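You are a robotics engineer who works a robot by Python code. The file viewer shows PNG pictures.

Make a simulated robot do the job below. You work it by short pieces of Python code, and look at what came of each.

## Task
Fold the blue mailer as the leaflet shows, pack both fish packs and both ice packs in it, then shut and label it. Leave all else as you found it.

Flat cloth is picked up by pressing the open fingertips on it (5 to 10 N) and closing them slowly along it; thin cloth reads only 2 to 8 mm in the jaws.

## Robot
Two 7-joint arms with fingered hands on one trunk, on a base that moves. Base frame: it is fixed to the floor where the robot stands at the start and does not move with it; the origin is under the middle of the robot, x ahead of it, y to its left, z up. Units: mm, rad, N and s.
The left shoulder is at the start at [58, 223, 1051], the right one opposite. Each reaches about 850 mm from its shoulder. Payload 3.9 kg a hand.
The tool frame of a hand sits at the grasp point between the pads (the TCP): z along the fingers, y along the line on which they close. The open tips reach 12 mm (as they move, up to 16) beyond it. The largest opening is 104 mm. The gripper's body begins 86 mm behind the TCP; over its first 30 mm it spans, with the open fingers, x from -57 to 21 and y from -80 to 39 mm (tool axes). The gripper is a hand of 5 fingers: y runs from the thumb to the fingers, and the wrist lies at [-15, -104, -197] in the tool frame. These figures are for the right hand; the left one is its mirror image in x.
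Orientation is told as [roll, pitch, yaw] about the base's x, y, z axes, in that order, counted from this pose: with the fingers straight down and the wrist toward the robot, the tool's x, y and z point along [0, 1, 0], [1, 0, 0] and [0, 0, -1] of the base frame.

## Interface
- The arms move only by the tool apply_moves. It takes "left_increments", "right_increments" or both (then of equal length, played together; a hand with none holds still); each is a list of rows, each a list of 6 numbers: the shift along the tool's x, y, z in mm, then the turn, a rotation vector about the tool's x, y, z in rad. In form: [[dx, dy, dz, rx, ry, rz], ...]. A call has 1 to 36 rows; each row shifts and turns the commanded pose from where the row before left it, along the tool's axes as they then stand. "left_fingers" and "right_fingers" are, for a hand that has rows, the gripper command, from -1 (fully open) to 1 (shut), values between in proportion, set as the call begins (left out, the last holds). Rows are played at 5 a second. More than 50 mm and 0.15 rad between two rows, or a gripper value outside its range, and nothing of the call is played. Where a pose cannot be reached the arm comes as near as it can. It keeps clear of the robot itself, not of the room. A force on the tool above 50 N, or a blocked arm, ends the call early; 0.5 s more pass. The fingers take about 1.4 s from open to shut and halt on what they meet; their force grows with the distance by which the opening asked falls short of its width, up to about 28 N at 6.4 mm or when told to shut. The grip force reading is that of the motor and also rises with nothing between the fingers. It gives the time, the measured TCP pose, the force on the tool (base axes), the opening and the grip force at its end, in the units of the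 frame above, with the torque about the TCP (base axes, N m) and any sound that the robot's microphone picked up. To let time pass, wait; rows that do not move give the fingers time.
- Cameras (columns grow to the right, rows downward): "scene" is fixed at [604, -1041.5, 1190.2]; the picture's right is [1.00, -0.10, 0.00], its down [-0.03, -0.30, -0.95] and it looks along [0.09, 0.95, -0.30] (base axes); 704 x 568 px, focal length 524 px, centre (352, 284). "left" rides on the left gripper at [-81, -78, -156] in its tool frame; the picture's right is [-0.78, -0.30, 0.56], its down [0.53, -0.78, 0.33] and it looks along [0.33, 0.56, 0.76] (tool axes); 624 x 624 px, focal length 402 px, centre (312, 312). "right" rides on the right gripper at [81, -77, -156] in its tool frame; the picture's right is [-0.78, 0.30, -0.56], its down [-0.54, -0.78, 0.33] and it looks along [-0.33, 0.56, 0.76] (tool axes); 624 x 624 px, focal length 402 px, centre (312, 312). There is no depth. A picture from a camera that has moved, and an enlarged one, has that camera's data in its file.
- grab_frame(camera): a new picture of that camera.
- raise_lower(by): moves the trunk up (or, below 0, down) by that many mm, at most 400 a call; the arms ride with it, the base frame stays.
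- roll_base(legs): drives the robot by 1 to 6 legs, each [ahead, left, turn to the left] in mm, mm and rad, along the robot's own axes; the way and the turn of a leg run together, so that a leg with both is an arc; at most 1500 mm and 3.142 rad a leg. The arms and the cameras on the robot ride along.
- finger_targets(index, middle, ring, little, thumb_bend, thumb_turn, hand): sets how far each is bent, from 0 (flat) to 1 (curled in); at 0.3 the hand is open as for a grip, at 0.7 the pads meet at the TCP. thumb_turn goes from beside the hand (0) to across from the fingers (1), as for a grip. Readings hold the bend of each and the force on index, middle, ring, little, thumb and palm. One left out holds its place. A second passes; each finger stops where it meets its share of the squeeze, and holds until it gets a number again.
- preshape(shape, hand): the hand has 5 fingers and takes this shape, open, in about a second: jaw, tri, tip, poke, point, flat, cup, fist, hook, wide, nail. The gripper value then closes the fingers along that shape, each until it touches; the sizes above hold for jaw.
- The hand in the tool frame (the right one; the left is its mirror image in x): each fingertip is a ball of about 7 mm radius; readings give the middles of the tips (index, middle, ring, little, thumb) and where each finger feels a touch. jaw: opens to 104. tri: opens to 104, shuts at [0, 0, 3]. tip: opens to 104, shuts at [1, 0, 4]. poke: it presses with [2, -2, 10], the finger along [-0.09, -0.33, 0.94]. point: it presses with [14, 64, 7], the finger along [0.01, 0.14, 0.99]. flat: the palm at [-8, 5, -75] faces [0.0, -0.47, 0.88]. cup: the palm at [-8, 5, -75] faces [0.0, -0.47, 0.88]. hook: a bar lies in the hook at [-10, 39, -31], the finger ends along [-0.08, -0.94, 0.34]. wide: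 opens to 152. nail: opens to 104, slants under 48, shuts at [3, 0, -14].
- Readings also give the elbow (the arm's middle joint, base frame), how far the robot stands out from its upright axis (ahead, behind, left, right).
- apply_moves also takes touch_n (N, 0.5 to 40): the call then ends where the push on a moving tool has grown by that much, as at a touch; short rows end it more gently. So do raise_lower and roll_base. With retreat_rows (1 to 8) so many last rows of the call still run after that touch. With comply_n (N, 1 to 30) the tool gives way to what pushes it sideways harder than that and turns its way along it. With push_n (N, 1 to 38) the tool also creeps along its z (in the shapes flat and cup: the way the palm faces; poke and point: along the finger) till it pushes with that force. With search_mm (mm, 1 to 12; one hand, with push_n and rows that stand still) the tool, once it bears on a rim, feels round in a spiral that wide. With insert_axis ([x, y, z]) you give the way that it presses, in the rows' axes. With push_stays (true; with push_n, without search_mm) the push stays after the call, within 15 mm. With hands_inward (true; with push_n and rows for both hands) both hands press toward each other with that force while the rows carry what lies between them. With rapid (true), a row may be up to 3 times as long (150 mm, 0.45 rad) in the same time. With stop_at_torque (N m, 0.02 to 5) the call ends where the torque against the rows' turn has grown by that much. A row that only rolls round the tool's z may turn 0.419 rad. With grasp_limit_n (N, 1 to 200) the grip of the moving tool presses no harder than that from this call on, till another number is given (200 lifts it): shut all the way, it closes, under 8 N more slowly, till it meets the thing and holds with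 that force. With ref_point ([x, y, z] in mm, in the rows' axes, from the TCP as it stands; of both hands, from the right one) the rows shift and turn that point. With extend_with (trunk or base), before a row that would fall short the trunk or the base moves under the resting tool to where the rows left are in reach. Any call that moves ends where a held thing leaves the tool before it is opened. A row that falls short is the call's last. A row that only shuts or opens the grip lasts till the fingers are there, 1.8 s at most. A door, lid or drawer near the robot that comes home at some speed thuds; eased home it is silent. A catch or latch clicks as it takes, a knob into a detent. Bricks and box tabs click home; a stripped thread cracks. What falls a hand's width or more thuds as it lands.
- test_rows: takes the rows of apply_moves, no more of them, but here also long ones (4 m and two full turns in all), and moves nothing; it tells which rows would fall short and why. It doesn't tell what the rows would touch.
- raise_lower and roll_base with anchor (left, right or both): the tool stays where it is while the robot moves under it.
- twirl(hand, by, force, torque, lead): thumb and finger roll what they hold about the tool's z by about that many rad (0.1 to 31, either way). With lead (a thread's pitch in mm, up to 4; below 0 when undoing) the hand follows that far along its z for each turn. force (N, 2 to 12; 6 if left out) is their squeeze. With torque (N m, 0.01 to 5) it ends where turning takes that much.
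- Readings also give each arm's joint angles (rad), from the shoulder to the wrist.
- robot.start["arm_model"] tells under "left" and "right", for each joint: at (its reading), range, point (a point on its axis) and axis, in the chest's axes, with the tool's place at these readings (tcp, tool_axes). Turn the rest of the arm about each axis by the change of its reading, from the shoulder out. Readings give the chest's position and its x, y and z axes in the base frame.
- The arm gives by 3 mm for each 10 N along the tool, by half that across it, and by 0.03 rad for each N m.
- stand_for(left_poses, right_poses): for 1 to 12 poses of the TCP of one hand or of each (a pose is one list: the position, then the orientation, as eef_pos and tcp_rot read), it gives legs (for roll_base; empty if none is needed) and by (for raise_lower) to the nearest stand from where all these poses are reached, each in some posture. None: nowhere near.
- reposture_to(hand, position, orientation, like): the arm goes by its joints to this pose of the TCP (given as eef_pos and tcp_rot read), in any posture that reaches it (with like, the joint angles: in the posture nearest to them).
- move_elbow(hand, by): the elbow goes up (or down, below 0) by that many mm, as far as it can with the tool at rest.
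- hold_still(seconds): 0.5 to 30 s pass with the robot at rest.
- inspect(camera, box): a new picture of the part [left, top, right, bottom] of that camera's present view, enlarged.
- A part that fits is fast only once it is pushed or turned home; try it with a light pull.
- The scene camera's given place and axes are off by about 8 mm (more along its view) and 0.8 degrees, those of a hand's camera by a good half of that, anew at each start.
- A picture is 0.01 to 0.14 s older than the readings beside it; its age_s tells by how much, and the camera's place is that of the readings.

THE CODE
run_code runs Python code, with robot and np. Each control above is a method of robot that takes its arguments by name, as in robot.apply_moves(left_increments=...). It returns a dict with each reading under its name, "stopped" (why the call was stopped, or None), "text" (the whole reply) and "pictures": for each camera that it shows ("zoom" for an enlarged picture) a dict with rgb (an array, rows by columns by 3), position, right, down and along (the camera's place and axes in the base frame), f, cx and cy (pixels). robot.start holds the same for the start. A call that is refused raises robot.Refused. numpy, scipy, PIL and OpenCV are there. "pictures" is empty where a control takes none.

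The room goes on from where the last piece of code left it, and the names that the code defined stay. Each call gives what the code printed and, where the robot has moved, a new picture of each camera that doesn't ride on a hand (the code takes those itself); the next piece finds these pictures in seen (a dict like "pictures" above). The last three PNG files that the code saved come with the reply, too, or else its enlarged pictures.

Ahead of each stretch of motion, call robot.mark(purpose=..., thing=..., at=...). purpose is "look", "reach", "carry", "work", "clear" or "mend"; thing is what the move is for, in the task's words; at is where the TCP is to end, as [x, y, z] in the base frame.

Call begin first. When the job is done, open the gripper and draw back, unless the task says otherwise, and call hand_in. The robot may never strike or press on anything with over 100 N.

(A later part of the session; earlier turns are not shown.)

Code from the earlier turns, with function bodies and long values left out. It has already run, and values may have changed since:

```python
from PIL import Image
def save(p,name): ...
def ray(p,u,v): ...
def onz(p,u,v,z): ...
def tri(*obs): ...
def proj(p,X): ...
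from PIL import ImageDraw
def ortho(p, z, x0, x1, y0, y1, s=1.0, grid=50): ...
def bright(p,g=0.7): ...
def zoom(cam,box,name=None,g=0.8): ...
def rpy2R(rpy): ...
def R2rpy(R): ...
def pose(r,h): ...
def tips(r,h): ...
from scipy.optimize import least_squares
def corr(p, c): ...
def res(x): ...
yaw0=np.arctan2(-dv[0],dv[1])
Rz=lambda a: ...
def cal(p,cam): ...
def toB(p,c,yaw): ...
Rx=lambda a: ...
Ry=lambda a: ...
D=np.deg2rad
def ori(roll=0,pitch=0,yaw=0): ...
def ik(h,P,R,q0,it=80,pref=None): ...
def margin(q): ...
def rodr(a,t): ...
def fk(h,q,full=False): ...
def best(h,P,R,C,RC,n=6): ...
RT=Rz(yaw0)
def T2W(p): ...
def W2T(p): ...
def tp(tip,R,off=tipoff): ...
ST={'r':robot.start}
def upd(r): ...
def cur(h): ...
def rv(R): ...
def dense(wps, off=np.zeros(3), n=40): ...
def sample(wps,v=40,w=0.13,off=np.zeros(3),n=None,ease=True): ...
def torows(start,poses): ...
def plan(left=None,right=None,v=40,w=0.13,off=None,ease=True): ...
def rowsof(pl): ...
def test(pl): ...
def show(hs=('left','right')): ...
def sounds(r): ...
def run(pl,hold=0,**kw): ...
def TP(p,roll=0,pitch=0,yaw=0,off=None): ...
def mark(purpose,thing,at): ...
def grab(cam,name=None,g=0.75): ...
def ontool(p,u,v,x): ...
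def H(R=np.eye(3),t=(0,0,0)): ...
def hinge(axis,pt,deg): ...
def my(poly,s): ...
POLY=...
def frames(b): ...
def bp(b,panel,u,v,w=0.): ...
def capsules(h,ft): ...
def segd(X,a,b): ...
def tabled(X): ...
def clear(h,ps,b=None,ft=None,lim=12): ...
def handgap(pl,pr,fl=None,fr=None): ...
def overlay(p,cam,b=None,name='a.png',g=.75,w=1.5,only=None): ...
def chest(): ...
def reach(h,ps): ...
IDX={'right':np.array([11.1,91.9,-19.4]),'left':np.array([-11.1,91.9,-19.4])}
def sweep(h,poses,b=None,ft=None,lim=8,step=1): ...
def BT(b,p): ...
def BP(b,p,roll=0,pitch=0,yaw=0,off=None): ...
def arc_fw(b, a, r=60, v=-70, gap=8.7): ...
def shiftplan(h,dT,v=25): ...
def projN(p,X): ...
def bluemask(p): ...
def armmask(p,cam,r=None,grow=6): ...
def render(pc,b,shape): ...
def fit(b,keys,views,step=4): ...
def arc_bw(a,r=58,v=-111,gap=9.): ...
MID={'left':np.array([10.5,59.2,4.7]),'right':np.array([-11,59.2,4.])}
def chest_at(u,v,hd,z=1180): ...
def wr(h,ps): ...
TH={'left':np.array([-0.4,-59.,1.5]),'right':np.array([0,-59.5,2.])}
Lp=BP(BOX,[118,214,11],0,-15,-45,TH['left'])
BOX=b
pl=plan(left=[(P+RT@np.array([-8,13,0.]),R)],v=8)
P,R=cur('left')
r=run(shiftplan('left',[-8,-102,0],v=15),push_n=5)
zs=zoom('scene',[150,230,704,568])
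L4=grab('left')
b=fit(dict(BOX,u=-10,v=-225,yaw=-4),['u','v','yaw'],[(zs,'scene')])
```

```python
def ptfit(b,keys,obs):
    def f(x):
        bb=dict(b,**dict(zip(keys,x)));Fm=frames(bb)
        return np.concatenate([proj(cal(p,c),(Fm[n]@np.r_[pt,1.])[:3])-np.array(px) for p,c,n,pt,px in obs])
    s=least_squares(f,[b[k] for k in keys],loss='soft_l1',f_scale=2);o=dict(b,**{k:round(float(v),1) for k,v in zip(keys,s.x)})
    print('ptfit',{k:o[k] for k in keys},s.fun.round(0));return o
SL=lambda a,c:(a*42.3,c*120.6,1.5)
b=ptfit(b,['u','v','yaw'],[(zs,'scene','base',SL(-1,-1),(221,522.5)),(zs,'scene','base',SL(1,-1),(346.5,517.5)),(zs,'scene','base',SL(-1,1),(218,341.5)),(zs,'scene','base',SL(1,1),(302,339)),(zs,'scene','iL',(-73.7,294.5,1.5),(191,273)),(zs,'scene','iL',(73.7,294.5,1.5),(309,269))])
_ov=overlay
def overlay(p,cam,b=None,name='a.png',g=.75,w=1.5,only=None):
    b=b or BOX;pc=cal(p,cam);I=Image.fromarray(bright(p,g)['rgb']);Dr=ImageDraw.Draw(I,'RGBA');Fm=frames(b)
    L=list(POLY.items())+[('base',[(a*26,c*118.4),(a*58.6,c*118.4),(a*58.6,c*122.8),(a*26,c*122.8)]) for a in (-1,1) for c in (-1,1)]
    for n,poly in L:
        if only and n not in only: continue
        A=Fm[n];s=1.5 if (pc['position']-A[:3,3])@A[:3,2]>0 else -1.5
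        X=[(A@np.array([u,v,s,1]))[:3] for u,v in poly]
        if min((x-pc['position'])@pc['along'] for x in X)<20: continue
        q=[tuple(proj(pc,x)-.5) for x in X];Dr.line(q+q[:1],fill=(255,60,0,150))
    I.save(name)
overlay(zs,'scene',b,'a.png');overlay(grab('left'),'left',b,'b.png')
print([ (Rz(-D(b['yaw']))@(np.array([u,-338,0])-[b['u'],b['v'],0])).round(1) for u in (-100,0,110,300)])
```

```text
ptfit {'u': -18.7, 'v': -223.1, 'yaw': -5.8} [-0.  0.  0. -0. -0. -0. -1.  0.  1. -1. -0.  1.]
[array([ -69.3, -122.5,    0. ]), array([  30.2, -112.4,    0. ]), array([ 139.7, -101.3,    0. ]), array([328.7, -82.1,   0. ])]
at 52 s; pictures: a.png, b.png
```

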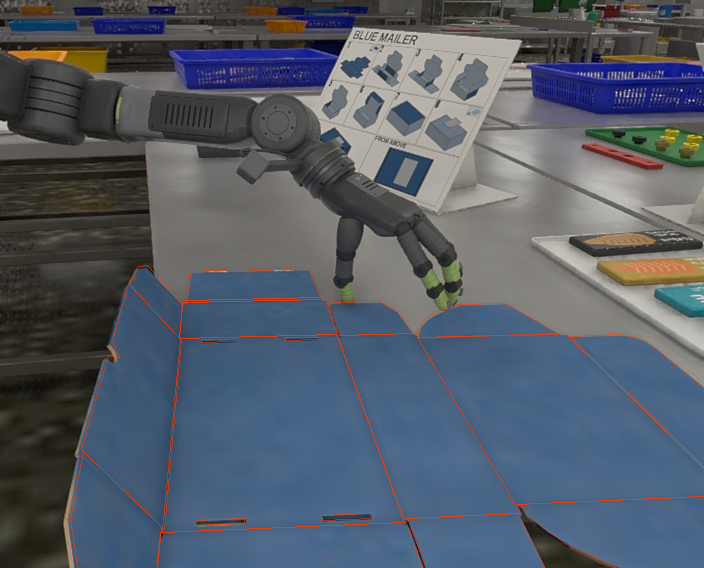

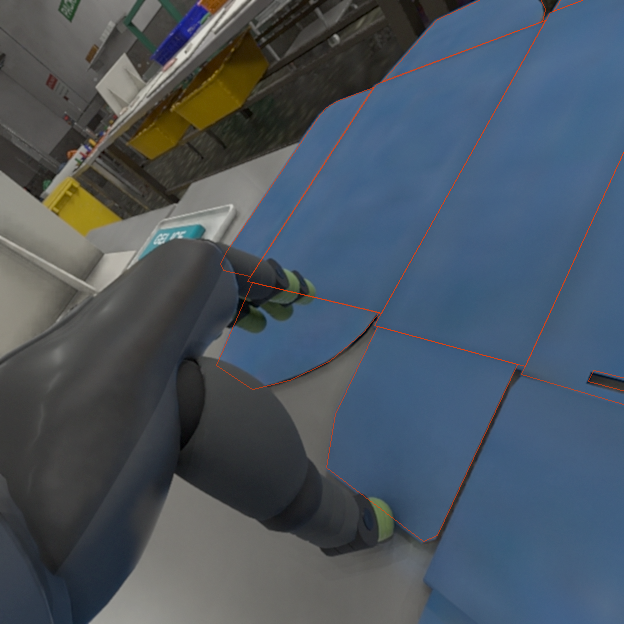

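```python
BOX=b
def base_now():
    x=ST['r']['robot x, y, heading'];return np.array([x[0],x[1],0.]),x[2]
def stand(u,v,hd):
    g=T2W([u,v,0]);g[2]=0;return g,yaw0+D(hd)
def premove(ps,st):
    # the pose now that becomes ps after driving to stand st
    p0,h0=base_now();p1,h1=stand(*st);Rr=Rz(h0-h1);return p0+Rr@(ps[0]-p1),Rr@ps[1]
def leg(st,frm=None):
    p0,h0=frm or base_now();p1,h1=stand(*st);dh=h1-h0
    d=Rz(-(h0+h1)/2)@(p1-p0)
    if abs(dh)>1e-3:d=d*(dh/2)/np.sin(dh/2)
    return [float(d[0]),float(d[1]),float(dh)]
def drive(st,**kw):
    r=upd(robot.roll_base(legs=[leg(st)],**kw));sounds(r);p,h=base_now();print('base T',W2T(p)[:2].round(1),np.rad2deg(h-yaw0).round(1));return r
st=(-440,-325,12)
HA=lambda w,u=-20:BP(BOX,[u,-20,w],3,-10,-10,MID['left'])
P,R=cur('left')
pl=plan(left=[(P+RT@np.array([-3,6,35.]),R),premove(HA(115),st)],v=45,w=.14)
test(pl);sweep('left',pl['left'])
mark('reach','base panel of the blue mailer',HA(6)[0])
r=run(pl);show(['left'])
r=upd(robot.finger_targets(hand='left',thumb_bend=1.0));print(r['left_bend'],r['left_fingertips'])
r=drive(st);show()
for bw,fw in ((0,53),(135,53),(145,53),(150,53)): print(bw,clear('left',HA(6),dict(BOX,bw=bw,fw=fw),lim=10))
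overlay(grab('left'),'left',name='a.png');overlay(grab('right'),'right',name='b.png')
```

```text
TEST 9 every row is in reach
left fingertips at the last pose, as now bent (base frame): [[610.0, -589.0, 969.0], [617.0, -573.0, 968.0], [624.0, -558.0, 973.0], [623.0, -542.0, 992.0], [508.0, -539.0, 950.0]]
 clearance left {}
  > left joints allow a turn about the tool's z of: [4.363, -0.349]
left T [-128.6 -216.   106.7] rpy [  2.9 -10.  -27.3] F [-1.2 -0.   0.4] w 102.6 ff [0.1, 0.0, 0.1, 0.1, 0.0, 0.0] q [ 1.07  0.53 -1.26  2.44  0.48 -1.66  1.1 ]
t 57.5 stopped: None
[0.3, 0.3, 0.3, 0.3, 1.0, 0.73] [[-5.9, 59.4, 3.8], [10.5, 59.2, 4.7], [28.1, 59.9, 0.0], [43.2, 56.6, -18.9], [-12.8, 33.7, -26.3]]
base T [-438.4 -327.2] 12.3
left T [ -98.8 -231.9  106.4] rpy [  2.9 -10.  -15.5] F [ 0.5  0.8 -0.3] w 22.8 ff [0.0, 0.1, 0.0, 0.1, 0.0, 0.1] q [ 1.07  0.53 -1.26  2.44  0.48 -1.66  1.1 ]
right T [ -56.9 -634.   -13.7] rpy [  0.3 -40.   71.5] F [-0.1  0.6  0.6] w 50.9 ff [0.1, 0.0, 0.0, 0.0, 0.0, 0.0] q [-0.12  1.57 -0.75  1.58  0.29  1.06  0.64]
t 60.5 stopped: None
0 {'thumb1-fw': -5.5, 'middle3-base': -0.8, 'thumb2-fw': -0.8, 'index3-base': -0.6, 'middle3-table': 2.0, 'index3-table': 2.1, 'ring3-base': 4.9, 'ring3-table': 7.7}
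135 {'thumb1-fw': -5.5, 'middle3-base': -0.8, 'thumb2-fw': -0.8, 'index3-base': -0.6, 'middle3-table': 2.0, 'index3-table': 2.1, 'ring3-base': 4.9, 'ring3-table': 7.7}
145 {'wrist-tk': -14.6, 'flange-tk': -6.4, 'thumb1-fw': -5.5, 'palm-lid': -4.7, 'middle3-base': -0.8, 'thumb2-fw': -0.8, 'index3-base': -0.6, 'middle1-lid': -0.5, 'ring1-lid': 0.8, 'middle3-table': 2.0, 'index3-table': 2.1, 'little1-lid': 2.1, 'index1-lid': 2.8, 'ring2-lid': 4.3, 'ring3-base': 4.9, 'little2-lid': 5.3, 'middle2-lid': 7.2, 'ring3-table': 7.7}
150 {'flange-tk': -32.7, 'wrist-tk': -21.1, 'palm-lid': -16.0, 'little1-lid': -10.9, 'ring1-lid': -9.9, 'middle1-lid': -9.5, 'index1-lid': -9.1, 'little2-lid': -6.0, 'ring2-lid': -5.7, 'thumb1-fw': -5.5, 'palm-tk': -4.4, 'cam-tk': -4.3, 'middle2-lid': -2.9, 'middle3-base': -0.8, 'thumb2-fw': -0.8, 'index3-base': -0.6, 'middle3-table': 2.0, 'index3-table': 2.1, 'ring3-base': 4.9, 'little3-lid': 5.4, 'thumb1-lid': 6.4, 'ring3-table': 7.7, 'flange-lid': 8.2}
at 61 s; pictures: scene, a.png, b.png
```

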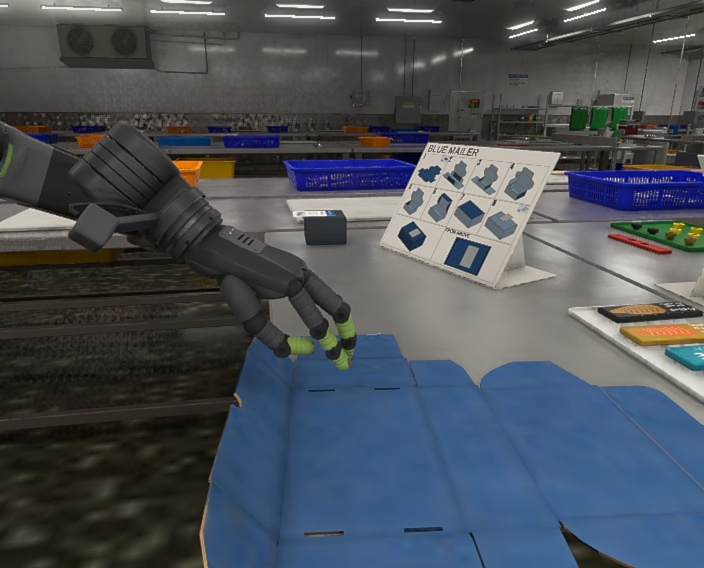

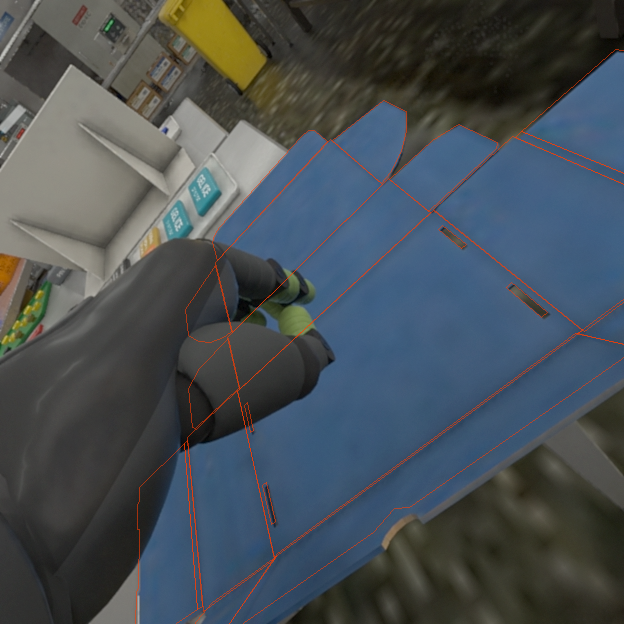

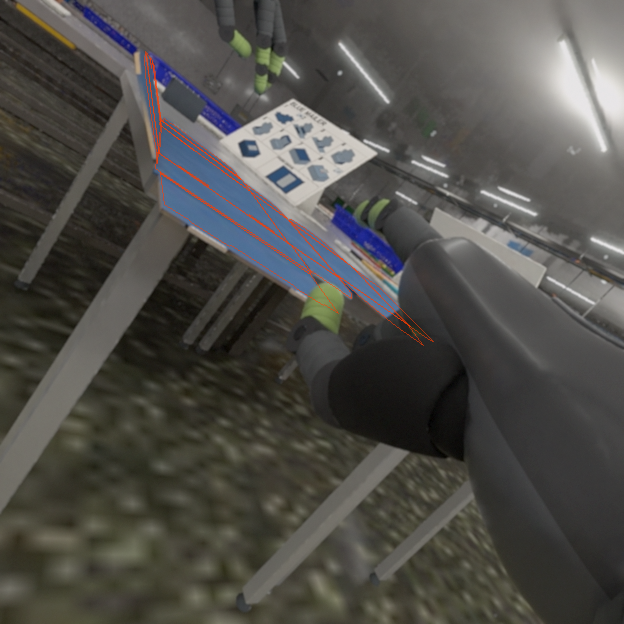

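```python
L5=grab('left');zs=zoom('scene',[170,310,490,568])
b=ptfit(BOX,['fw'],[(L5,'left','fw',(-160.5,-11,1.5),(416,516)),(L5,'left','fw',(-160.5,11,1.5),(385,541))])
overlay(zs,'scene',b,'a.png');BOX=b;BOX['oR']=-2;BOX['iR']=-1
print(clear('left',HA(6),BOX,lim=10))
angs=(-12,0,20,45,70,90,110,128,143,152)
pit=(-47,-47,-45,-41,-35,-27,-17,-8,-2,0);yw=(90,91,94,97,100,101,101,101,101,101);vv=(-114,-114,-113,-110,-105,-100,-96,-94,-93,-93)
bwarc=[BP(BOX,arc_bw(a,r=62,v=v),0,p,y,IDX['right']) for a,p,y,v in zip(angs,pit,yw,vv)]
for a,ps in zip(angs,bwarc): print(a,clear('right',ps,dict(BOX,bw=max(a,0)),lim=6),handgap(HA(6),ps))
app=[BP(BOX,[120,-290,25],0,-43,84,IDX['right']),BP(BOX,[142,-222,-20],0,-47,90,IDX['right']),bwarc[0]]
pl=plan(left=[HA(14)],right=app,v=40,off={'right':IDX['right']});test(pl);sweep('right',pl['right']);sweep('left',pl['left'])
r=robot.test_rows(right_increments=torows(cur('right'),pl['right']+bwarc));print(r['text'].split('\n')[0])
```

```text
ptfit {'fw': 49.5} [ 1.  0. -4.  0.]
{'thumb1-fw': -1.5, 'middle3-base': -0.8, 'index3-base': -0.6, 'middle3-table': 2.0, 'index3-table': 2.1, 'thumb2-fw': 2.4, 'ring3-base': 4.9, 'ring3-table': 7.7}
-12 {'index1-eBR': -1.7, 'index2-eBR': -0.3, 'index3-eBR': 2.5, 'index3-bw': 4.1, 'index2-bw': 4.3} (166.6, 'index3', 'index3')
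0 {'index1-eBR': -9.0, 'index3-eBR': -8.1, 'index2-eBR': -7.5, 'index3-bw': -7.5, 'index2-bw': -0.9, 'palm-eBR': 2.1} (168.4, 'index3', 'index3')
20 {'index1-eBR': -10.8, 'index2-eBR': -8.2, 'index3-eBR': -7.7, 'index3-bw': -7.6, 'index2-bw': -2.5, 'palm-eBR': 2.4} (167.4, 'index3', 'index3')
45 {'index1-eBR': -8.7, 'index2-eBR': -7.9, 'index3-bw': -6.3, 'index3-eBR': -6.3, 'index2-bw': -6.1, 'index2-dR': 3.0, 'index3-lid': 3.7, 'index3-dR': 4.3, 'index2-lid': 4.5, 'palm-eBR': 4.7, 'index1-dR': 5.5} (159.5, 'index3', 'index3')
70 {'index2-bw': -2.8, 'index3-bw': -2.5, 'index2-eBR': -2.3, 'index3-eBR': -0.9, 'index2-lid': -0.2, 'index2-dR': 0.4, 'index3-lid': 0.6, 'index1-eBR': 1.0, 'index1-dR': 1.1, 'index3-dR': 1.5} (142.1, 'middle1', 'index3')
90 {'index3-bw': -0.4, 'index2-bw': 2.3, 'index2-lid': 2.4, 'thumb3-eBR': 3.0, 'index2-dR': 3.2, 'index3-lid': 3.3, 'index3-dR': 4.3, 'index2-eBR': 4.7} (122.0, 'middle1', 'index3')
110 {'thumb3-eBR': -0.4, 'index3-bw': 1.8, 'thumb2-eBR': 5.0} (101.3, 'middle1', 'index3')
128 {'thumb3-eBR': 2.0, 'index3-bw': 3.3} (84.7, 'middle1', 'index3')
143 {'index3-bw': 4.5} (74.0, 'index2', 'index3')
152 {'index3-bw': 5.2} (67.1, 'index2', 'index3')
TEST 10 every row is in reach
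left fingertips at the last pose, as now bent (base frame): [[644.0, -595.0, 869.0], [647.0, -578.0, 869.0], [651.0, -562.0, 874.0], [647.0, -547.0, 893.0], [610.0, -590.0, 886.0]]
right fingertips at the last pose, as now bent (base frame): [[803.0, -677.0, 836.0], [821.0, -772.0, 783.0], [837.0, -778.0, 784.0], [849.0, -781.0, 788.0], [795.0, -723.0, 788.0]]
 clearance right {'index1-eBR': (-1.8, 8), 'index2-eBR': (-0.3, 8), 'index3-eBR': (1.8, 7), 'index3-bw': (4.1, 9), 'index2-bw': (4.3, 9), 'index3-table': (7.2, 9)}
 clearance left {'thumb1-fw': (3.6, 9), 'middle3-base': (7.2, 9), 'index3-base': (7.3, 9), 'thumb2-fw': (7.6, 9)}
every row is in reach
at 61 s; pictures: scene, a.png
```

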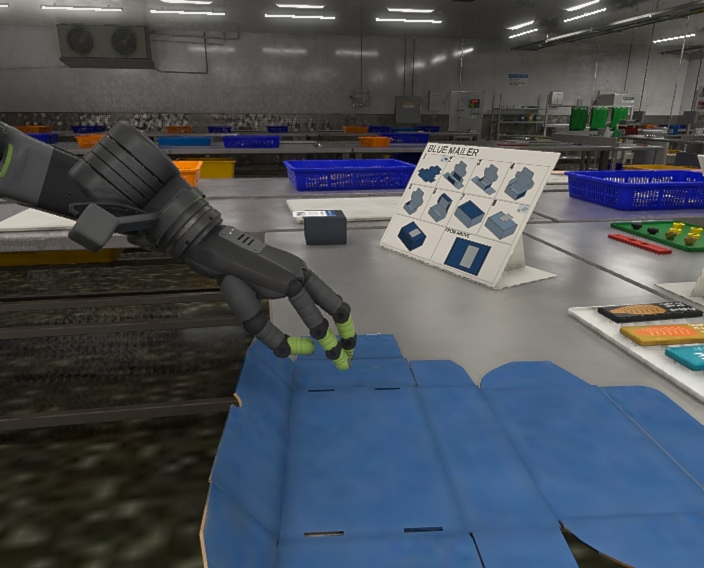

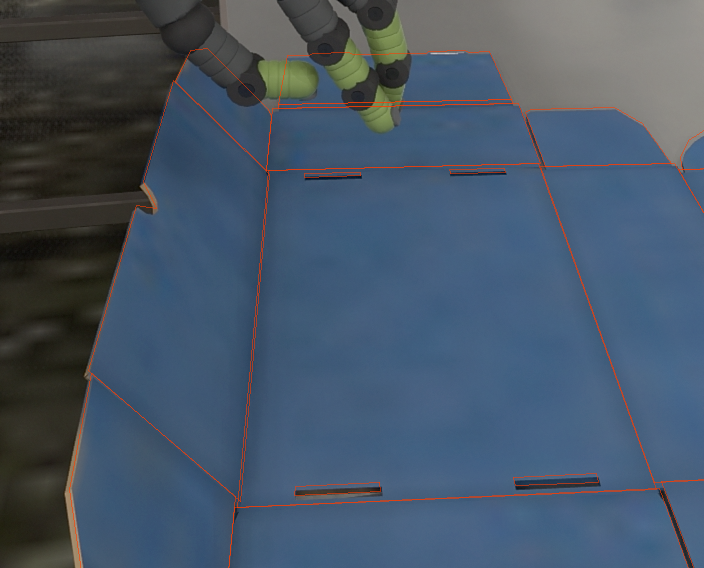

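```python
IDX['right']=np.array(ST['r']['right_fingertips'][0]);print(IDX['right'])
angs=(-14,0,20,45,70,90,110,128,143,152)
pit=(-46,-46,-44,-40,-33,-25,-15,-6,0,2)
bwarc=[BP(BOX,arc_bw(a,r=62,v=v),0,p,y,IDX['right']) for a,p,y,v in zip(angs,pit,yw,vv)]
app=[BP(BOX,[125,-290,22],0,-43,84,IDX['right']),BP(BOX,[142,-225,-24],0,-46,90,IDX['right']),bwarc[0]]
pl=plan(left=[HA(13,-17)],right=app,v=40,off={'right':IDX['right']});sweep('right',pl['right'])
mark('reach','back wall of the blue mailer',bwarc[0][0])
r=run(pl);show()
r=upd(robot.apply_moves(left_increments=[[0]*6]*5,push_n=20,push_stays=True));show(['left'])
def inB(X,b=None):
    b=b or BOX;return (Rz(-D(b['yaw']))@(W2T(X)-[b['u'],b['v'],0])).round(1)
print([inB(t) for t in tips(r,'left')],inB(tips(r,'right')[0]))
overlay(grab('left'),'left',name='a.png');overlay(grab('right'),'right',name='b.png')
```

```text
[ 12.   95.7 -25.3]
 clearance right {'index3-table': (5.5, 9), 'index1-eBR': (6.3, 8), 'index2-eBR': (7.8, 8)}
  > left joints allow a turn about the tool's z of: [4.538, -0.698]
  > right joints allow a turn about the tool's z of: [4.363, -0.175]
left T [ -97.1 -237.1    6.1] rpy [  2.8  -9.9 -15.9] F [-0.  -0.2 -0.1] w 21.8 ff [0.1, 0.0, 0.1, 0.0, 0.0, 0.0] q [ 0.88  0.57 -1.44  2.31  0.18 -1.43  1.11]
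right T [ 114.5 -397.5 -110.6] rpy [  0.1 -46.1  84.2] F [ 0.9 -0.9 -0.7] w 50.9 ff [0.0, 0.1, 0.0, 0.0, 0.1, 0.0] q [ 0.72  0.52 -0.89  0.61 -0.53  1.26  1.07]
t 63.7 stopped: None
left T [ -94.8 -237.8   -3.3] rpy [  3.  -12.1 -15.9] F [-5.6  1.5 14. ] w 21.8 ff [1.4, 12.6, 0.1, 0.0, 0.0, 0.0] q [ 0.85  0.58 -1.46  2.28  0.09 -1.38  1.12]
t 65.2 stopped: None
[array([-17.2, -38.3,   5.2]), array([-13.8, -21.9,   7.2]), array([-11.9,  -4.9,  10.7]), array([-16.7,  10.2,  29.3]), array([-52.1, -34.8,  21.1])] [ 137.2 -112.2  -24.2]
at 65 s; pictures: scene, a.png, b.png
```

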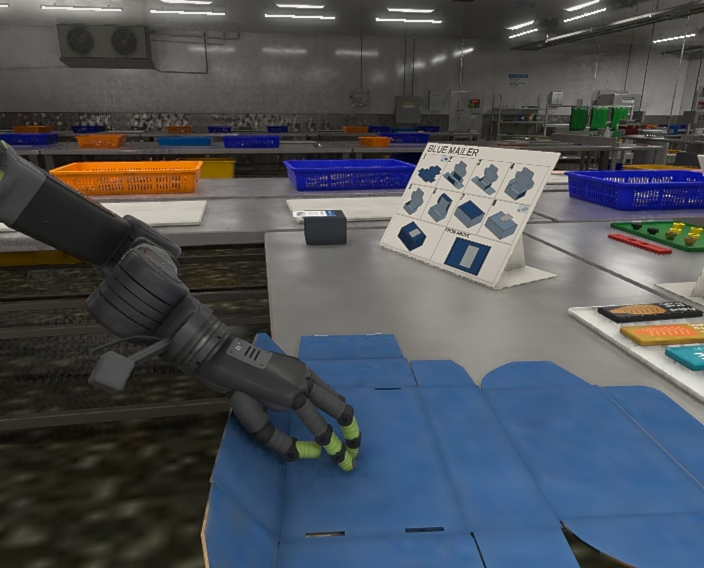

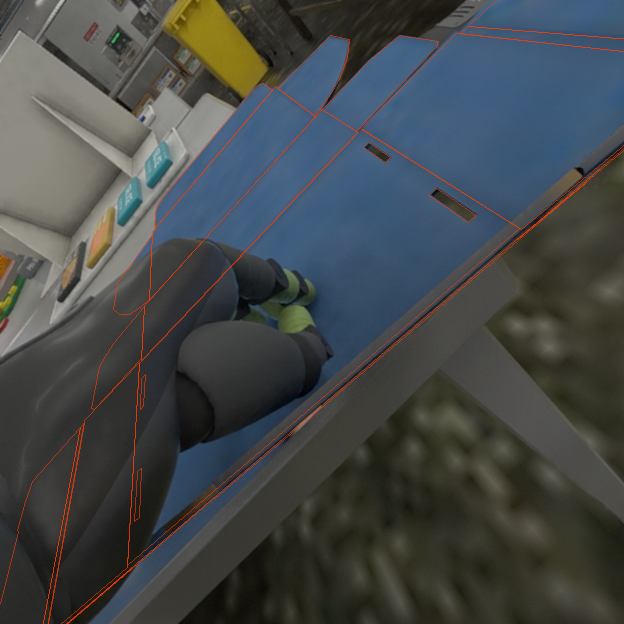

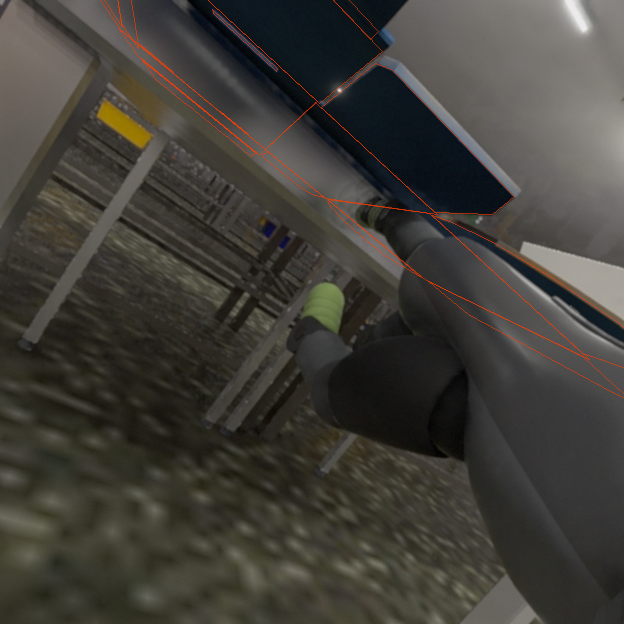

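```python
pl=plan(right=bwarc[1:5],v=10,w=.1,off={'right':IDX['right']});test(pl)
mark('work','back wall of the blue mailer',bwarc[-1][0])
r=run(pl,hold=2);show();print(r['right_mean force'],r['right_touch'],r['right_fingertips'][0],inB(tips(r,'right')[0]))
S=grab('scene');L5=grab('left');R5=grab('right')
b=fit(dict(BOX,bw=62,lid=-8),['u','v','yaw','bw','lid'],[(S,'scene')])
overlay(S,'scene',b,'a.png');overlay(L5,'left',b,'b.png');overlay(R5,'right',b,'c.png')
```

```text
TEST 11 every row is in reach
right fingertips at the last pose, as now bent (base frame): [[776.0, -667.0, 905.0], [812.0, -767.0, 876.0], [828.0, -770.0, 879.0], [840.0, -770.0, 883.0], [777.0, -723.0, 869.0]]
  > right joints allow a turn about the tool's z of: [1.047, -6.283]
left T [ -93.7 -237.9   -5.5] rpy [  3.  -12.8 -16. ] F [-5.   1.4 18.8] w 22.3 ff [1.6, 16.4, 0.0, 0.0, 0.3, 0.1] q [ 0.84  0.58 -1.46  2.28  0.07 -1.37  1.13]
right T [  98.6 -405.7  -21.7] rpy [  0.6 -32.8  93.3] F [ 3.7 -0.1 -3.6] w 49.8 ff [4.7, 0.0, 0.1, 0.0, 0.1, 0.0] q [ 0.87  0.78 -1.05  1.11 -0.71  1.12  1.47]
t 68.3 stopped: None
[3.97, -0.6, -3.78] [[17.6, 86.0, -39.1], None, None, None, None] [12.1, 95.4, -23.9] [ 112.8 -105.4   50.2]
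fit {'u': -13.3, 'v': -223.4, 'yaw': -5.4, 'bw': 72.4, 'lid': -2.7} 4795
at 69 s; pictures: scene, a.png, b.png, c.png
```

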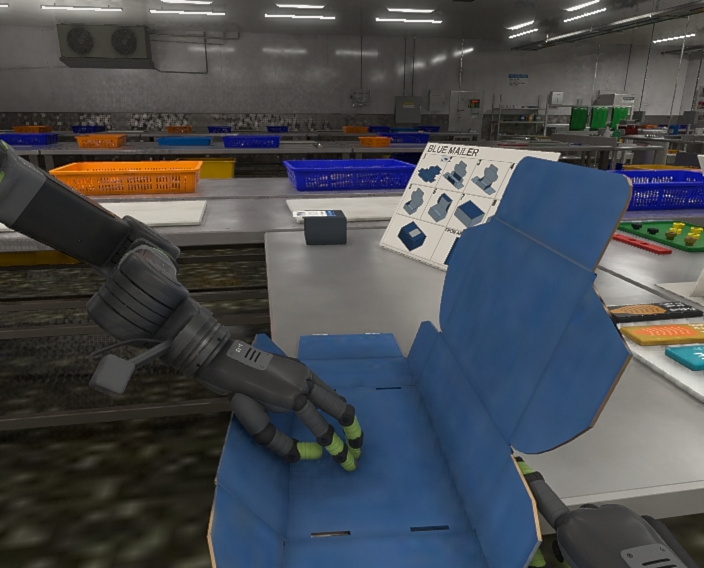

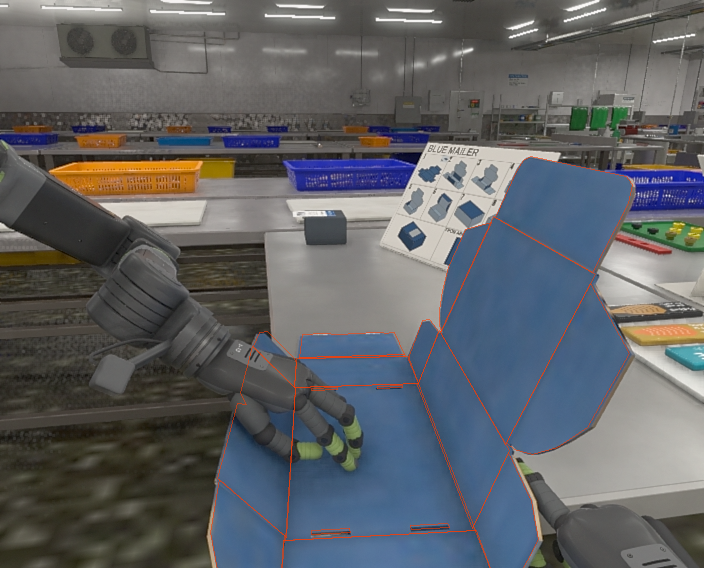

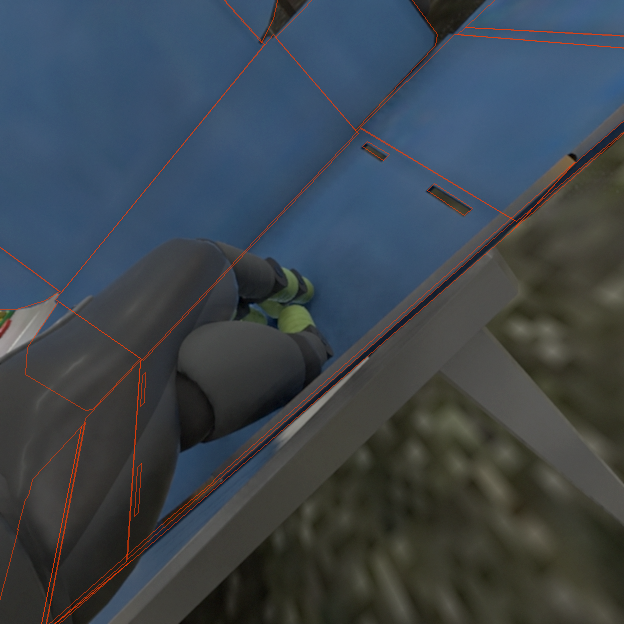

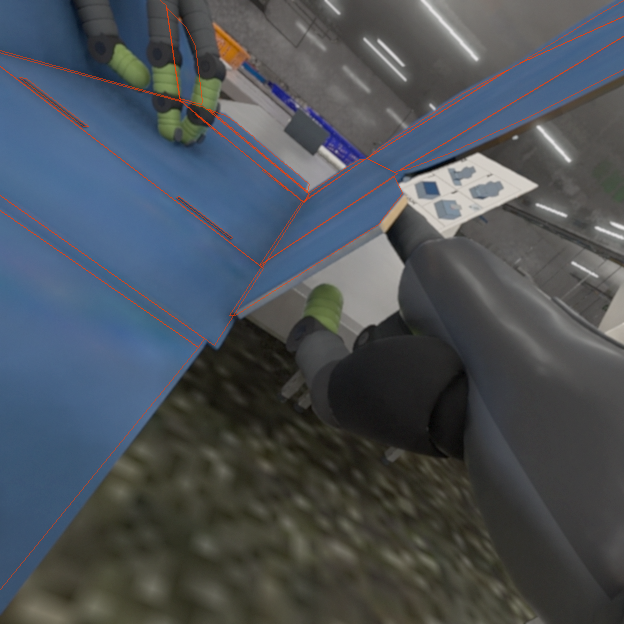

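```python
BOX=b
angs=(90,110,128,140,148);pit=(-25,-15,-6,0,2);yw=(101,102,102,102,102);vv=(-100,-96,-94,-93,-93)
bwarc=[BP(BOX,arc_bw(a,r=62,v=v,gap=8),0,p,y,IDX['right']) for a,p,y,v in zip(angs,pit,yw,vv)]
for a,ps in zip(angs,bwarc): print(a,clear('right',ps,dict(BOX,bw=a-3),lim=5),clear('left',cur('left'),dict(BOX,bw=a-3),lim=0))
pl=plan(right=bwarc,v=10,w=.1,off={'right':IDX['right']});test(pl)
r=run(pl,hold=2);show();print(r['right_mean force'],r['right_touch'],r['right_fingertips'][0],inB(tips(r,'right')[0]))
S=grab('scene');L5=grab('left');R5=grab('right')
b=fit(dict(BOX,bw=143,lid=0),['u','v','yaw','bw','lid'],[(S,'scene')])
overlay(S,'scene',b,'a.png');overlay(L5,'left',b,'b.png');overlay(R5,'right',b,'c.png')
```

```text
90 {'index3-bw': -3.7, 'index2-bw': -1.4, 'index2-eBR': 0.6, 'thumb3-eBR': 1.4, 'index1-eBR': 2.3, 'index2-lid': 2.8, 'index1-dR': 3.2, 'index2-dR': 3.9, 'index3-lid': 4.7, 'index3-eBR': 4.7} {'thumb1-fw': -6.7, 'thumb2-fw': -2.3, 'index3-base': -1.4}
110 {'index3-bw': -4.2, 'thumb3-eBR': -2.9, 'index2-bw': 1.5, 'thumb2-eBR': 2.9} {'thumb1-fw': -6.7, 'thumb2-fw': -2.3, 'index3-base': -1.4}
128 {'index3-bw': -4.0, 'thumb3-eBR': -2.2, 'index2-bw': 4.7, 'thumb2-eBR': 4.9} {'thumb1-fw': -6.7, 'thumb2-fw': -2.3, 'index3-base': -1.4}
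140 {'index3-bw': -4.3, 'thumb3-eBR': 0.9} {'thumb1-fw': -6.7, 'thumb2-fw': -2.3, 'index3-base': -1.4}
148 {'index3-bw': -4.4, 'thumb3-eBR': 2.2} {'thumb1-fw': -6.7, 'thumb2-fw': -2.3, 'index3-base': -1.4}
TEST 10 every row is in reach
right fingertips at the last pose, as now bent (base frame): [[700.0, -651.0, 892.0], [741.0, -748.0, 927.0], [757.0, -748.0, 932.0], [769.0, -745.0, 936.0], [707.0, -719.0, 893.0]]
  > right joints allow a turn about the tool's z of: [0.349, -5.585]
left T [ -93.7 -237.8   -5.8] rpy [  3.  -13.1 -15.9] F [-5.5  1.7 19.5] w 22.3 ff [2.0, 17.3, 0.0, 0.0, 0.1, 0.1] q [ 0.84  0.59 -1.46  2.28  0.06 -1.36  1.13]
right T [  35.2 -414.    21.5] rpy [-0.4  0.3 95.4] F [10.6 -1.6 10.2] w 51.0 ff [10.8, 0.0, 0.1, 0.0, 2.8, 0.0] q [ 1.24  0.95 -1.4   1.7  -1.33  1.    2.27]
t 71.5 stopped: None
[10.77, -2.17, 7.89] [[16.6, 100.4, -22.8], None, None, None, [22.9, 29.0, -19.7]] [13.0, 97.0, -24.9] [ 35.  -92.2  45.8]
fit {'u': -14.8, 'v': -222.5, 'yaw': -4.8, 'bw': 139.5, 'lid': -2.0} 5434
at 71 s; pictures: scene, a.png, b.png, c.png
```

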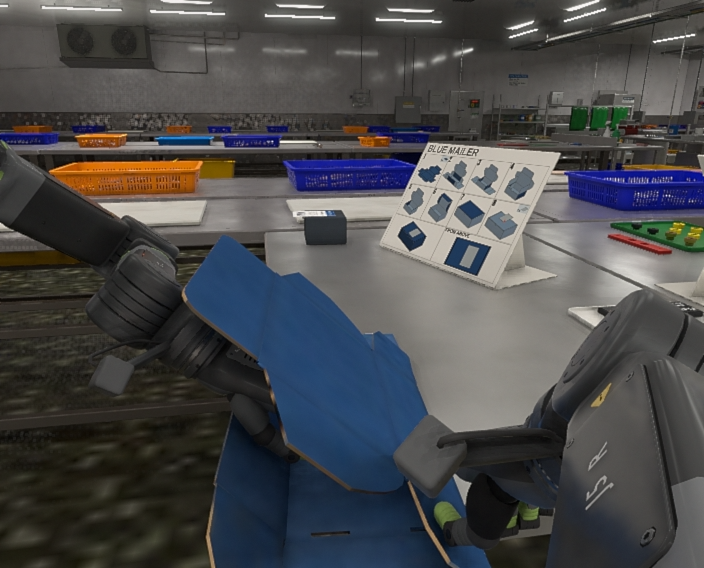

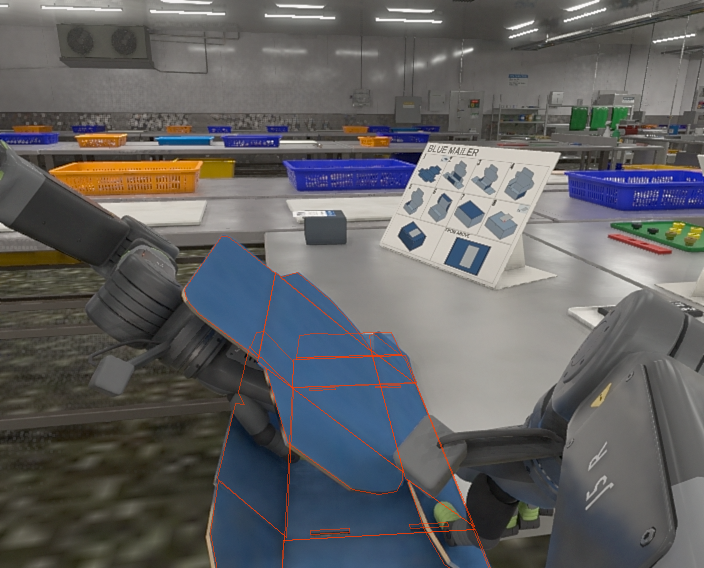

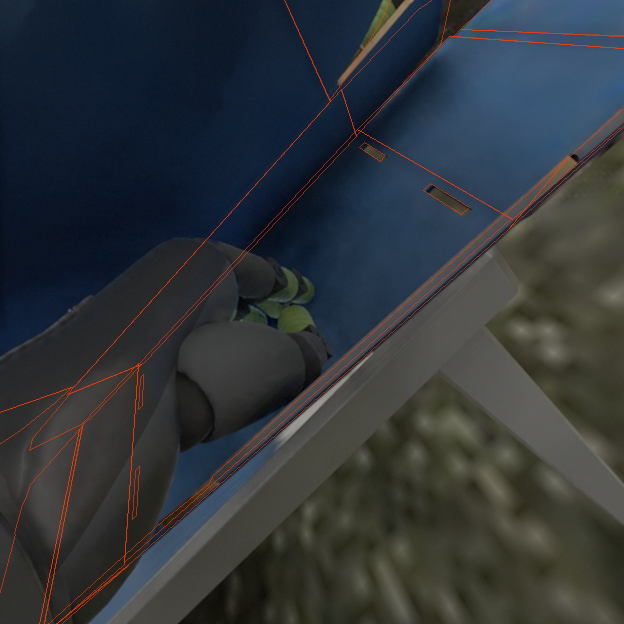

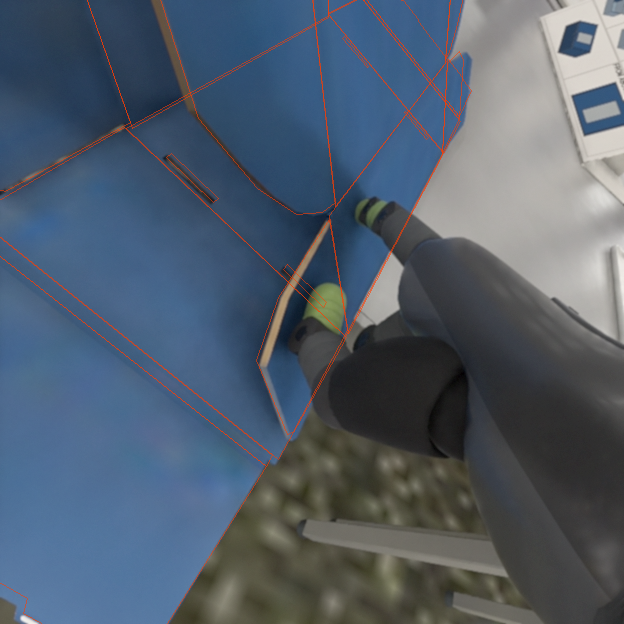

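```python
BOX=b
angs=(130,110,90,72);pit=(-3,-8,-12,-15);vv=(-94,-97,-102,-110)
arc=[BP(BOX,arc_bw(a,r=62,v=v,gap=10),0,p,102,IDX['right']) for a,p,v in zip(angs,pit,vv)]
pl=plan(right=arc,v=11,w=.1,off={'right':IDX['right']});test(pl)
mark('clear','back wall of the blue mailer',arc[-1][0])
r=run(pl,hold=3);show();print(r['right_mean force'],r['right_touch'],r['right_fingertips'][0],inB(tips(r,'right')[0]))
S=grab('scene');L5=grab('left');R5=grab('right')
b=fit(dict(BOX,bw=80,lid=0),['u','v','yaw','bw','lid'],[(S,'scene')])
overlay(S,'scene',b,'a.png');overlay(L5,'left',b,'b.png');overlay(R5,'right',b,'c.png')
```

```text
TEST 9 every row is in reach
right fingertips at the last pose, as now bent (base frame): [[772.0, -666.0, 899.0], [818.0, -767.0, 907.0], [834.0, -767.0, 911.0], [846.0, -764.0, 915.0], [782.0, -730.0, 886.0]]
  > right joints allow a turn about the tool's z of: [0.524, -5.585]
  > stopped in row 4 (right hand): the held thing left the tool; the commanded pose is now the measured one
left T [ -94.2 -237.7   -6. ] rpy [  3.  -12.9 -15.9] F [-4.6  2.6 18.1] w 23.0 ff [1.8, 17.0, 0.0, 0.0, 0.0, 0.0] q [ 0.84  0.59 -1.46  2.28  0.07 -1.36  1.13]
right T [  40.  -410.7   19.3] rpy [ 0.5 -2.1 97.2] F [ 2.9 -0.   1.7] w 51.1 ff [2.5, 0.1, 0.1, 0.0, 0.1, 0.0] q [ 1.21  0.94 -1.38  1.64 -1.25  1.02  2.16]
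t 72.5 stopped: stopped in row 4 (right hand): the held thing left the tool; the commanded pose is now the measured one
Traceback (most recent call last):
  File "code43", line 7, in <module>
    r=run(pl,hold=3);show();print(r['right_mean force'],r['right_touch'],r['right_fingertips'][0],inB(tips(r,'right')[0]))
                                  ~^^^^^^^^^^^^^^^^^^^^
KeyError: 'right_mean force'
at 73 s; pictures: scene
```

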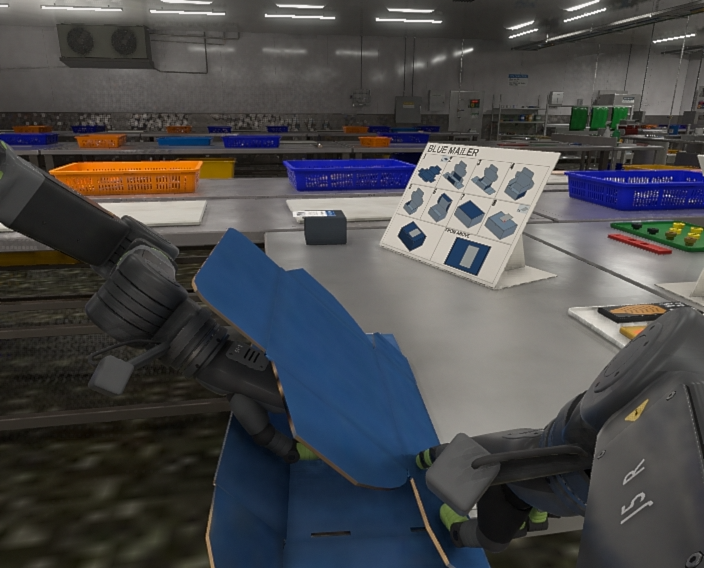

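```python
pl=plan(right=arc[1:],v=11,w=.1,off={'right':IDX['right']})
r=run(pl,hold=3);show();print(r.get('right_mean force'),r.get('right_touch'),r['right_fingertips'][0],inB(tips(r,'right')[0]))
S=grab('scene');L5=grab('left');R5=grab('right')
b=fit(dict(BOX,bw=80,lid=0),['u','v','yaw','bw','lid'],[(S,'scene')])
overlay(S,'scene',b,'a.png');overlay(L5,'left',b,'b.png');overlay(R5,'right',b,'c.png')
```

```text
> right joints allow a turn about the tool's z of: [0.698, -5.236]
left T [ -94.  -237.8   -6. ] rpy [  3.  -12.9 -15.9] F [-6.   2.9 18.3] w 23.0 ff [1.9, 16.7, 0.0, 0.1, 0.1, 0.0] q [ 0.84  0.59 -1.46  2.28  0.07 -1.36  1.13]
right T [ 107.3 -426.5    4.2] rpy [ -0.3 -14.8  97.5] F [ 0.   0.3 -0.4] w 51.0 ff [0.2, 0.0, 0.1, 0.1, 0.0, 0.1] q [ 1.1   0.83 -1.23  1.22 -0.97  1.13  1.73]
t 76.3 stopped: None
[0.49, 0.12, -0.14] None [12.5, 96.3, -24.9] [ 108.  -111.    52.9]
fit {'u': -14.1, 'v': -221.3, 'yaw': -5.4, 'bw': 69.6, 'lid': 1.2} 4862
at 76 s; pictures: scene, a.png, b.png, c.png
```

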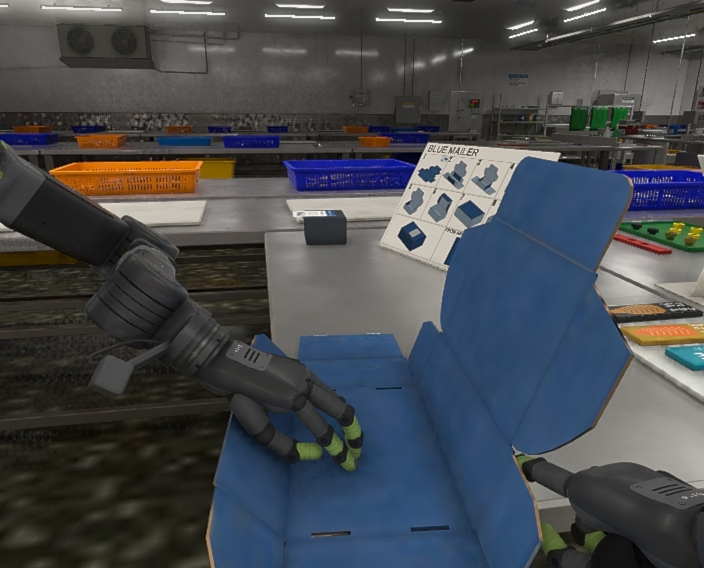

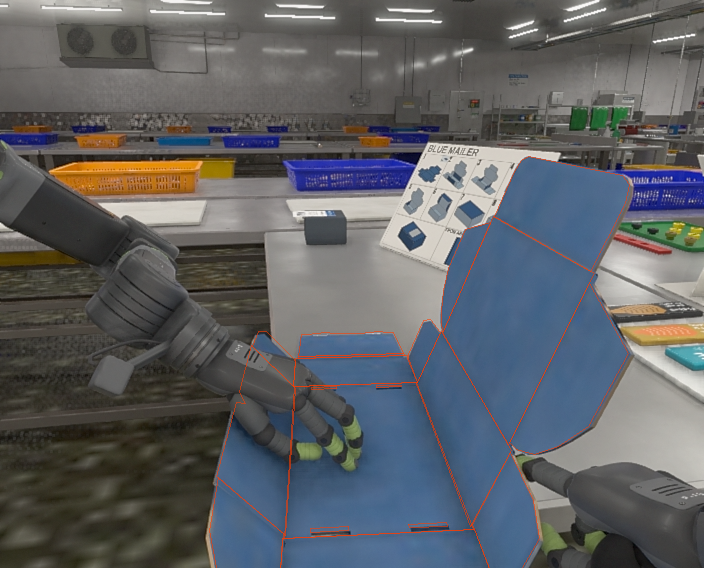

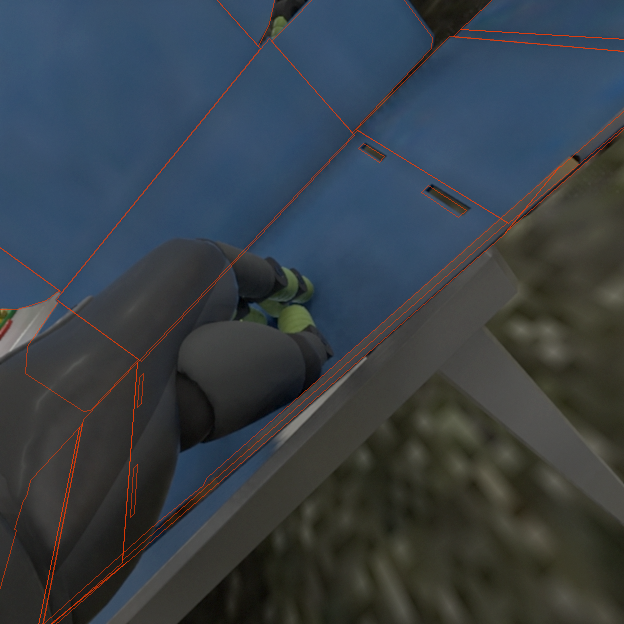

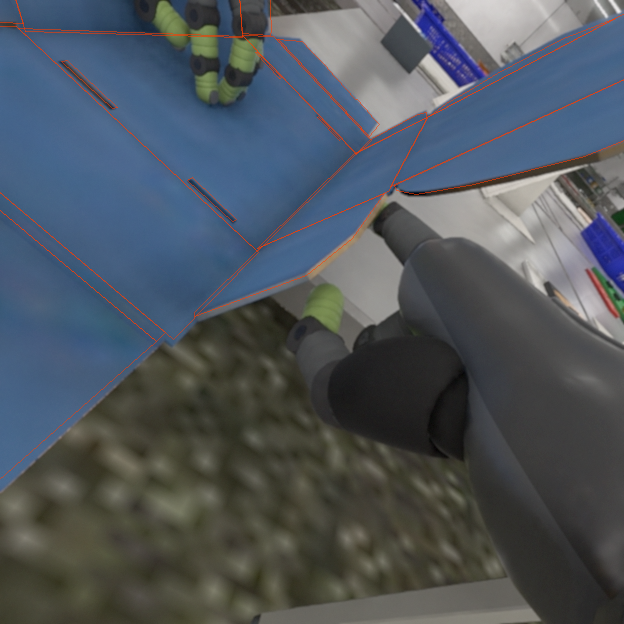

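```python
BOX=dict(b,bw=70,lid=0,fw=50)
def PP(b,panel,pt,roll,pitch,yaw,off):
    R=RT@ori(roll,pitch,yaw+b['yaw']);return (bp(b,panel,*pt)-R@off,R)
def earpose(b,name,e,pitch,yaw,h,rho=50,r=54,gap=8.5,roll=0):
    su=-1 if name[1]=='F' else 1;sv=1 if name[2]=='L' else -1
    return PP(dict(b,**{name:e}),name,(su*(80+r),sv*(124+rho),-gap),roll,pitch,yaw,IDX[h])
def trackreport(h,poses,bs,lim=6):
    for ps,bb in zip(poses,bs): print('  ',inB(ps[0]+ps[1]@IDX[h],bb),clear(h,ps,bb,lim=lim),handgap(cur('left'),ps) if h=='right' else handgap(ps,cur('right')))
es=(-6,20,50,80,110,130,143);pit=(-15,-15,-14,-12,-10,-10,-10);yw=(100,96,88,78,68,62,58)
arc=[earpose(BOX,'eBR',e,p,y,'right') for e,p,y in zip(es,pit,yw)]
trackreport('right',arc,[dict(BOX,eBR=max(e,0)) for e in es])
pl=plan(right=arc,v=13,w=.1,off={'right':IDX['right']});test(pl)
```

```text
[ 111.3 -172.8   44.4] {'index2-eBR': 2.8, 'index3-eBR': 4.0} (175.8, 'index3', 'index3')
   [  89.9 -173.9   52.2] {'index3-eBR': -0.4, 'index2-eBR': 1.3} (164.2, 'index2', 'index3')
   [  67.6 -162.7   60.3] {'index3-eBR': -0.5, 'index2-eBR': 5.6} (143.5, 'index2', 'index3')
   [  53.6 -141.1   65.4] {'index3-eBR': -0.5} (120.3, 'index2', 'index3')
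   [  51.6 -114.9   66.1] {'index3-eBR': -0.5} (101.1, 'middle1', 'index3')
   [ 57.3 -98.4  64. ] {'index3-eBR': -0.4} (93.0, 'middle1', 'index3')
   [ 63.8 -89.2  61.7] {'index3-eBR': -0.4} (92.1, 'middle1', 'index3')
TEST 19 every row is in reach
right fingertips at the last pose, as now bent (base frame): [[736.0, -646.0, 914.0], [695.0, -747.0, 929.0], [706.0, -759.0, 934.0], [717.0, -765.0, 938.0], [695.0, -696.0, 904.0]]
at 76 s; pictures: scene
```

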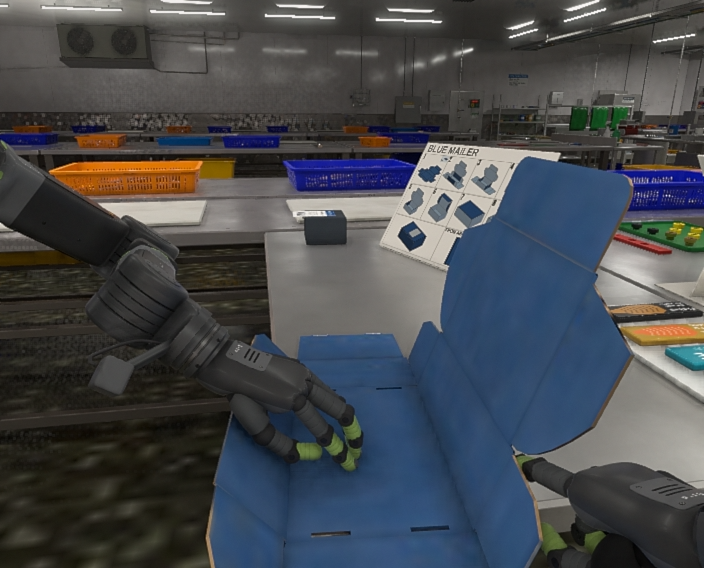

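```python
arc=[earpose(BOX,'eBR',e,p,y,'right',r=45) for e,p,y in zip(es,pit,yw)]
pl=plan(right=arc,v=13,w=.1,off={'right':IDX['right']})
mark('work','right back ear of the blue mailer',arc[-1][0])
r=run(pl,hold=2);show();print(r.get('right_mean force'),r.get('right_touch'),r['right_fingertips'][0],inB(tips(r,'right')[0]))
S=grab('scene');L5=grab('left');R5=grab('right')
b=fit(dict(BOX,eBR=135),['bw','lid'],[(S,'scene')])
overlay(S,'scene',b,'a.png');overlay(L5,'left',b,'b.png');overlay(R5,'right',b,'c.png')
```

```text
> right joints allow a turn about the tool's z of: [0.349, -6.283]
left T [ -92.8 -239.    -5.5] rpy [  2.9 -12.8 -15.9] F [-2.6 -0.6 21.1] w 29.0 ff [1.3, 13.0, 0.1, 0.0, 6.1, 0.0] q [ 0.84  0.58 -1.46  2.27  0.08 -1.36  1.12]
right T [  -7.8 -394.6   13.4] rpy [  0.  -10.   52.5] F [-0.3 -0.2  0.7] w 51.4 ff [0.7, 0.0, 0.0, 0.0, 0.0, 0.0] q [ 0.18  0.55 -0.23  2.18 -2.36  1.28  3.01]
t 81.5 stopped: None
[-0.17, -0.38, 0.35] [[-0.1, 101.3, -21.9], None, None, None, None] [2.2, 94.7, -22.5] [ 68.2 -95.   52. ]
fit {'bw': 46.4, 'lid': 1.5} 5542
at 82 s; pictures: scene, a.png, b.png, c.png
```

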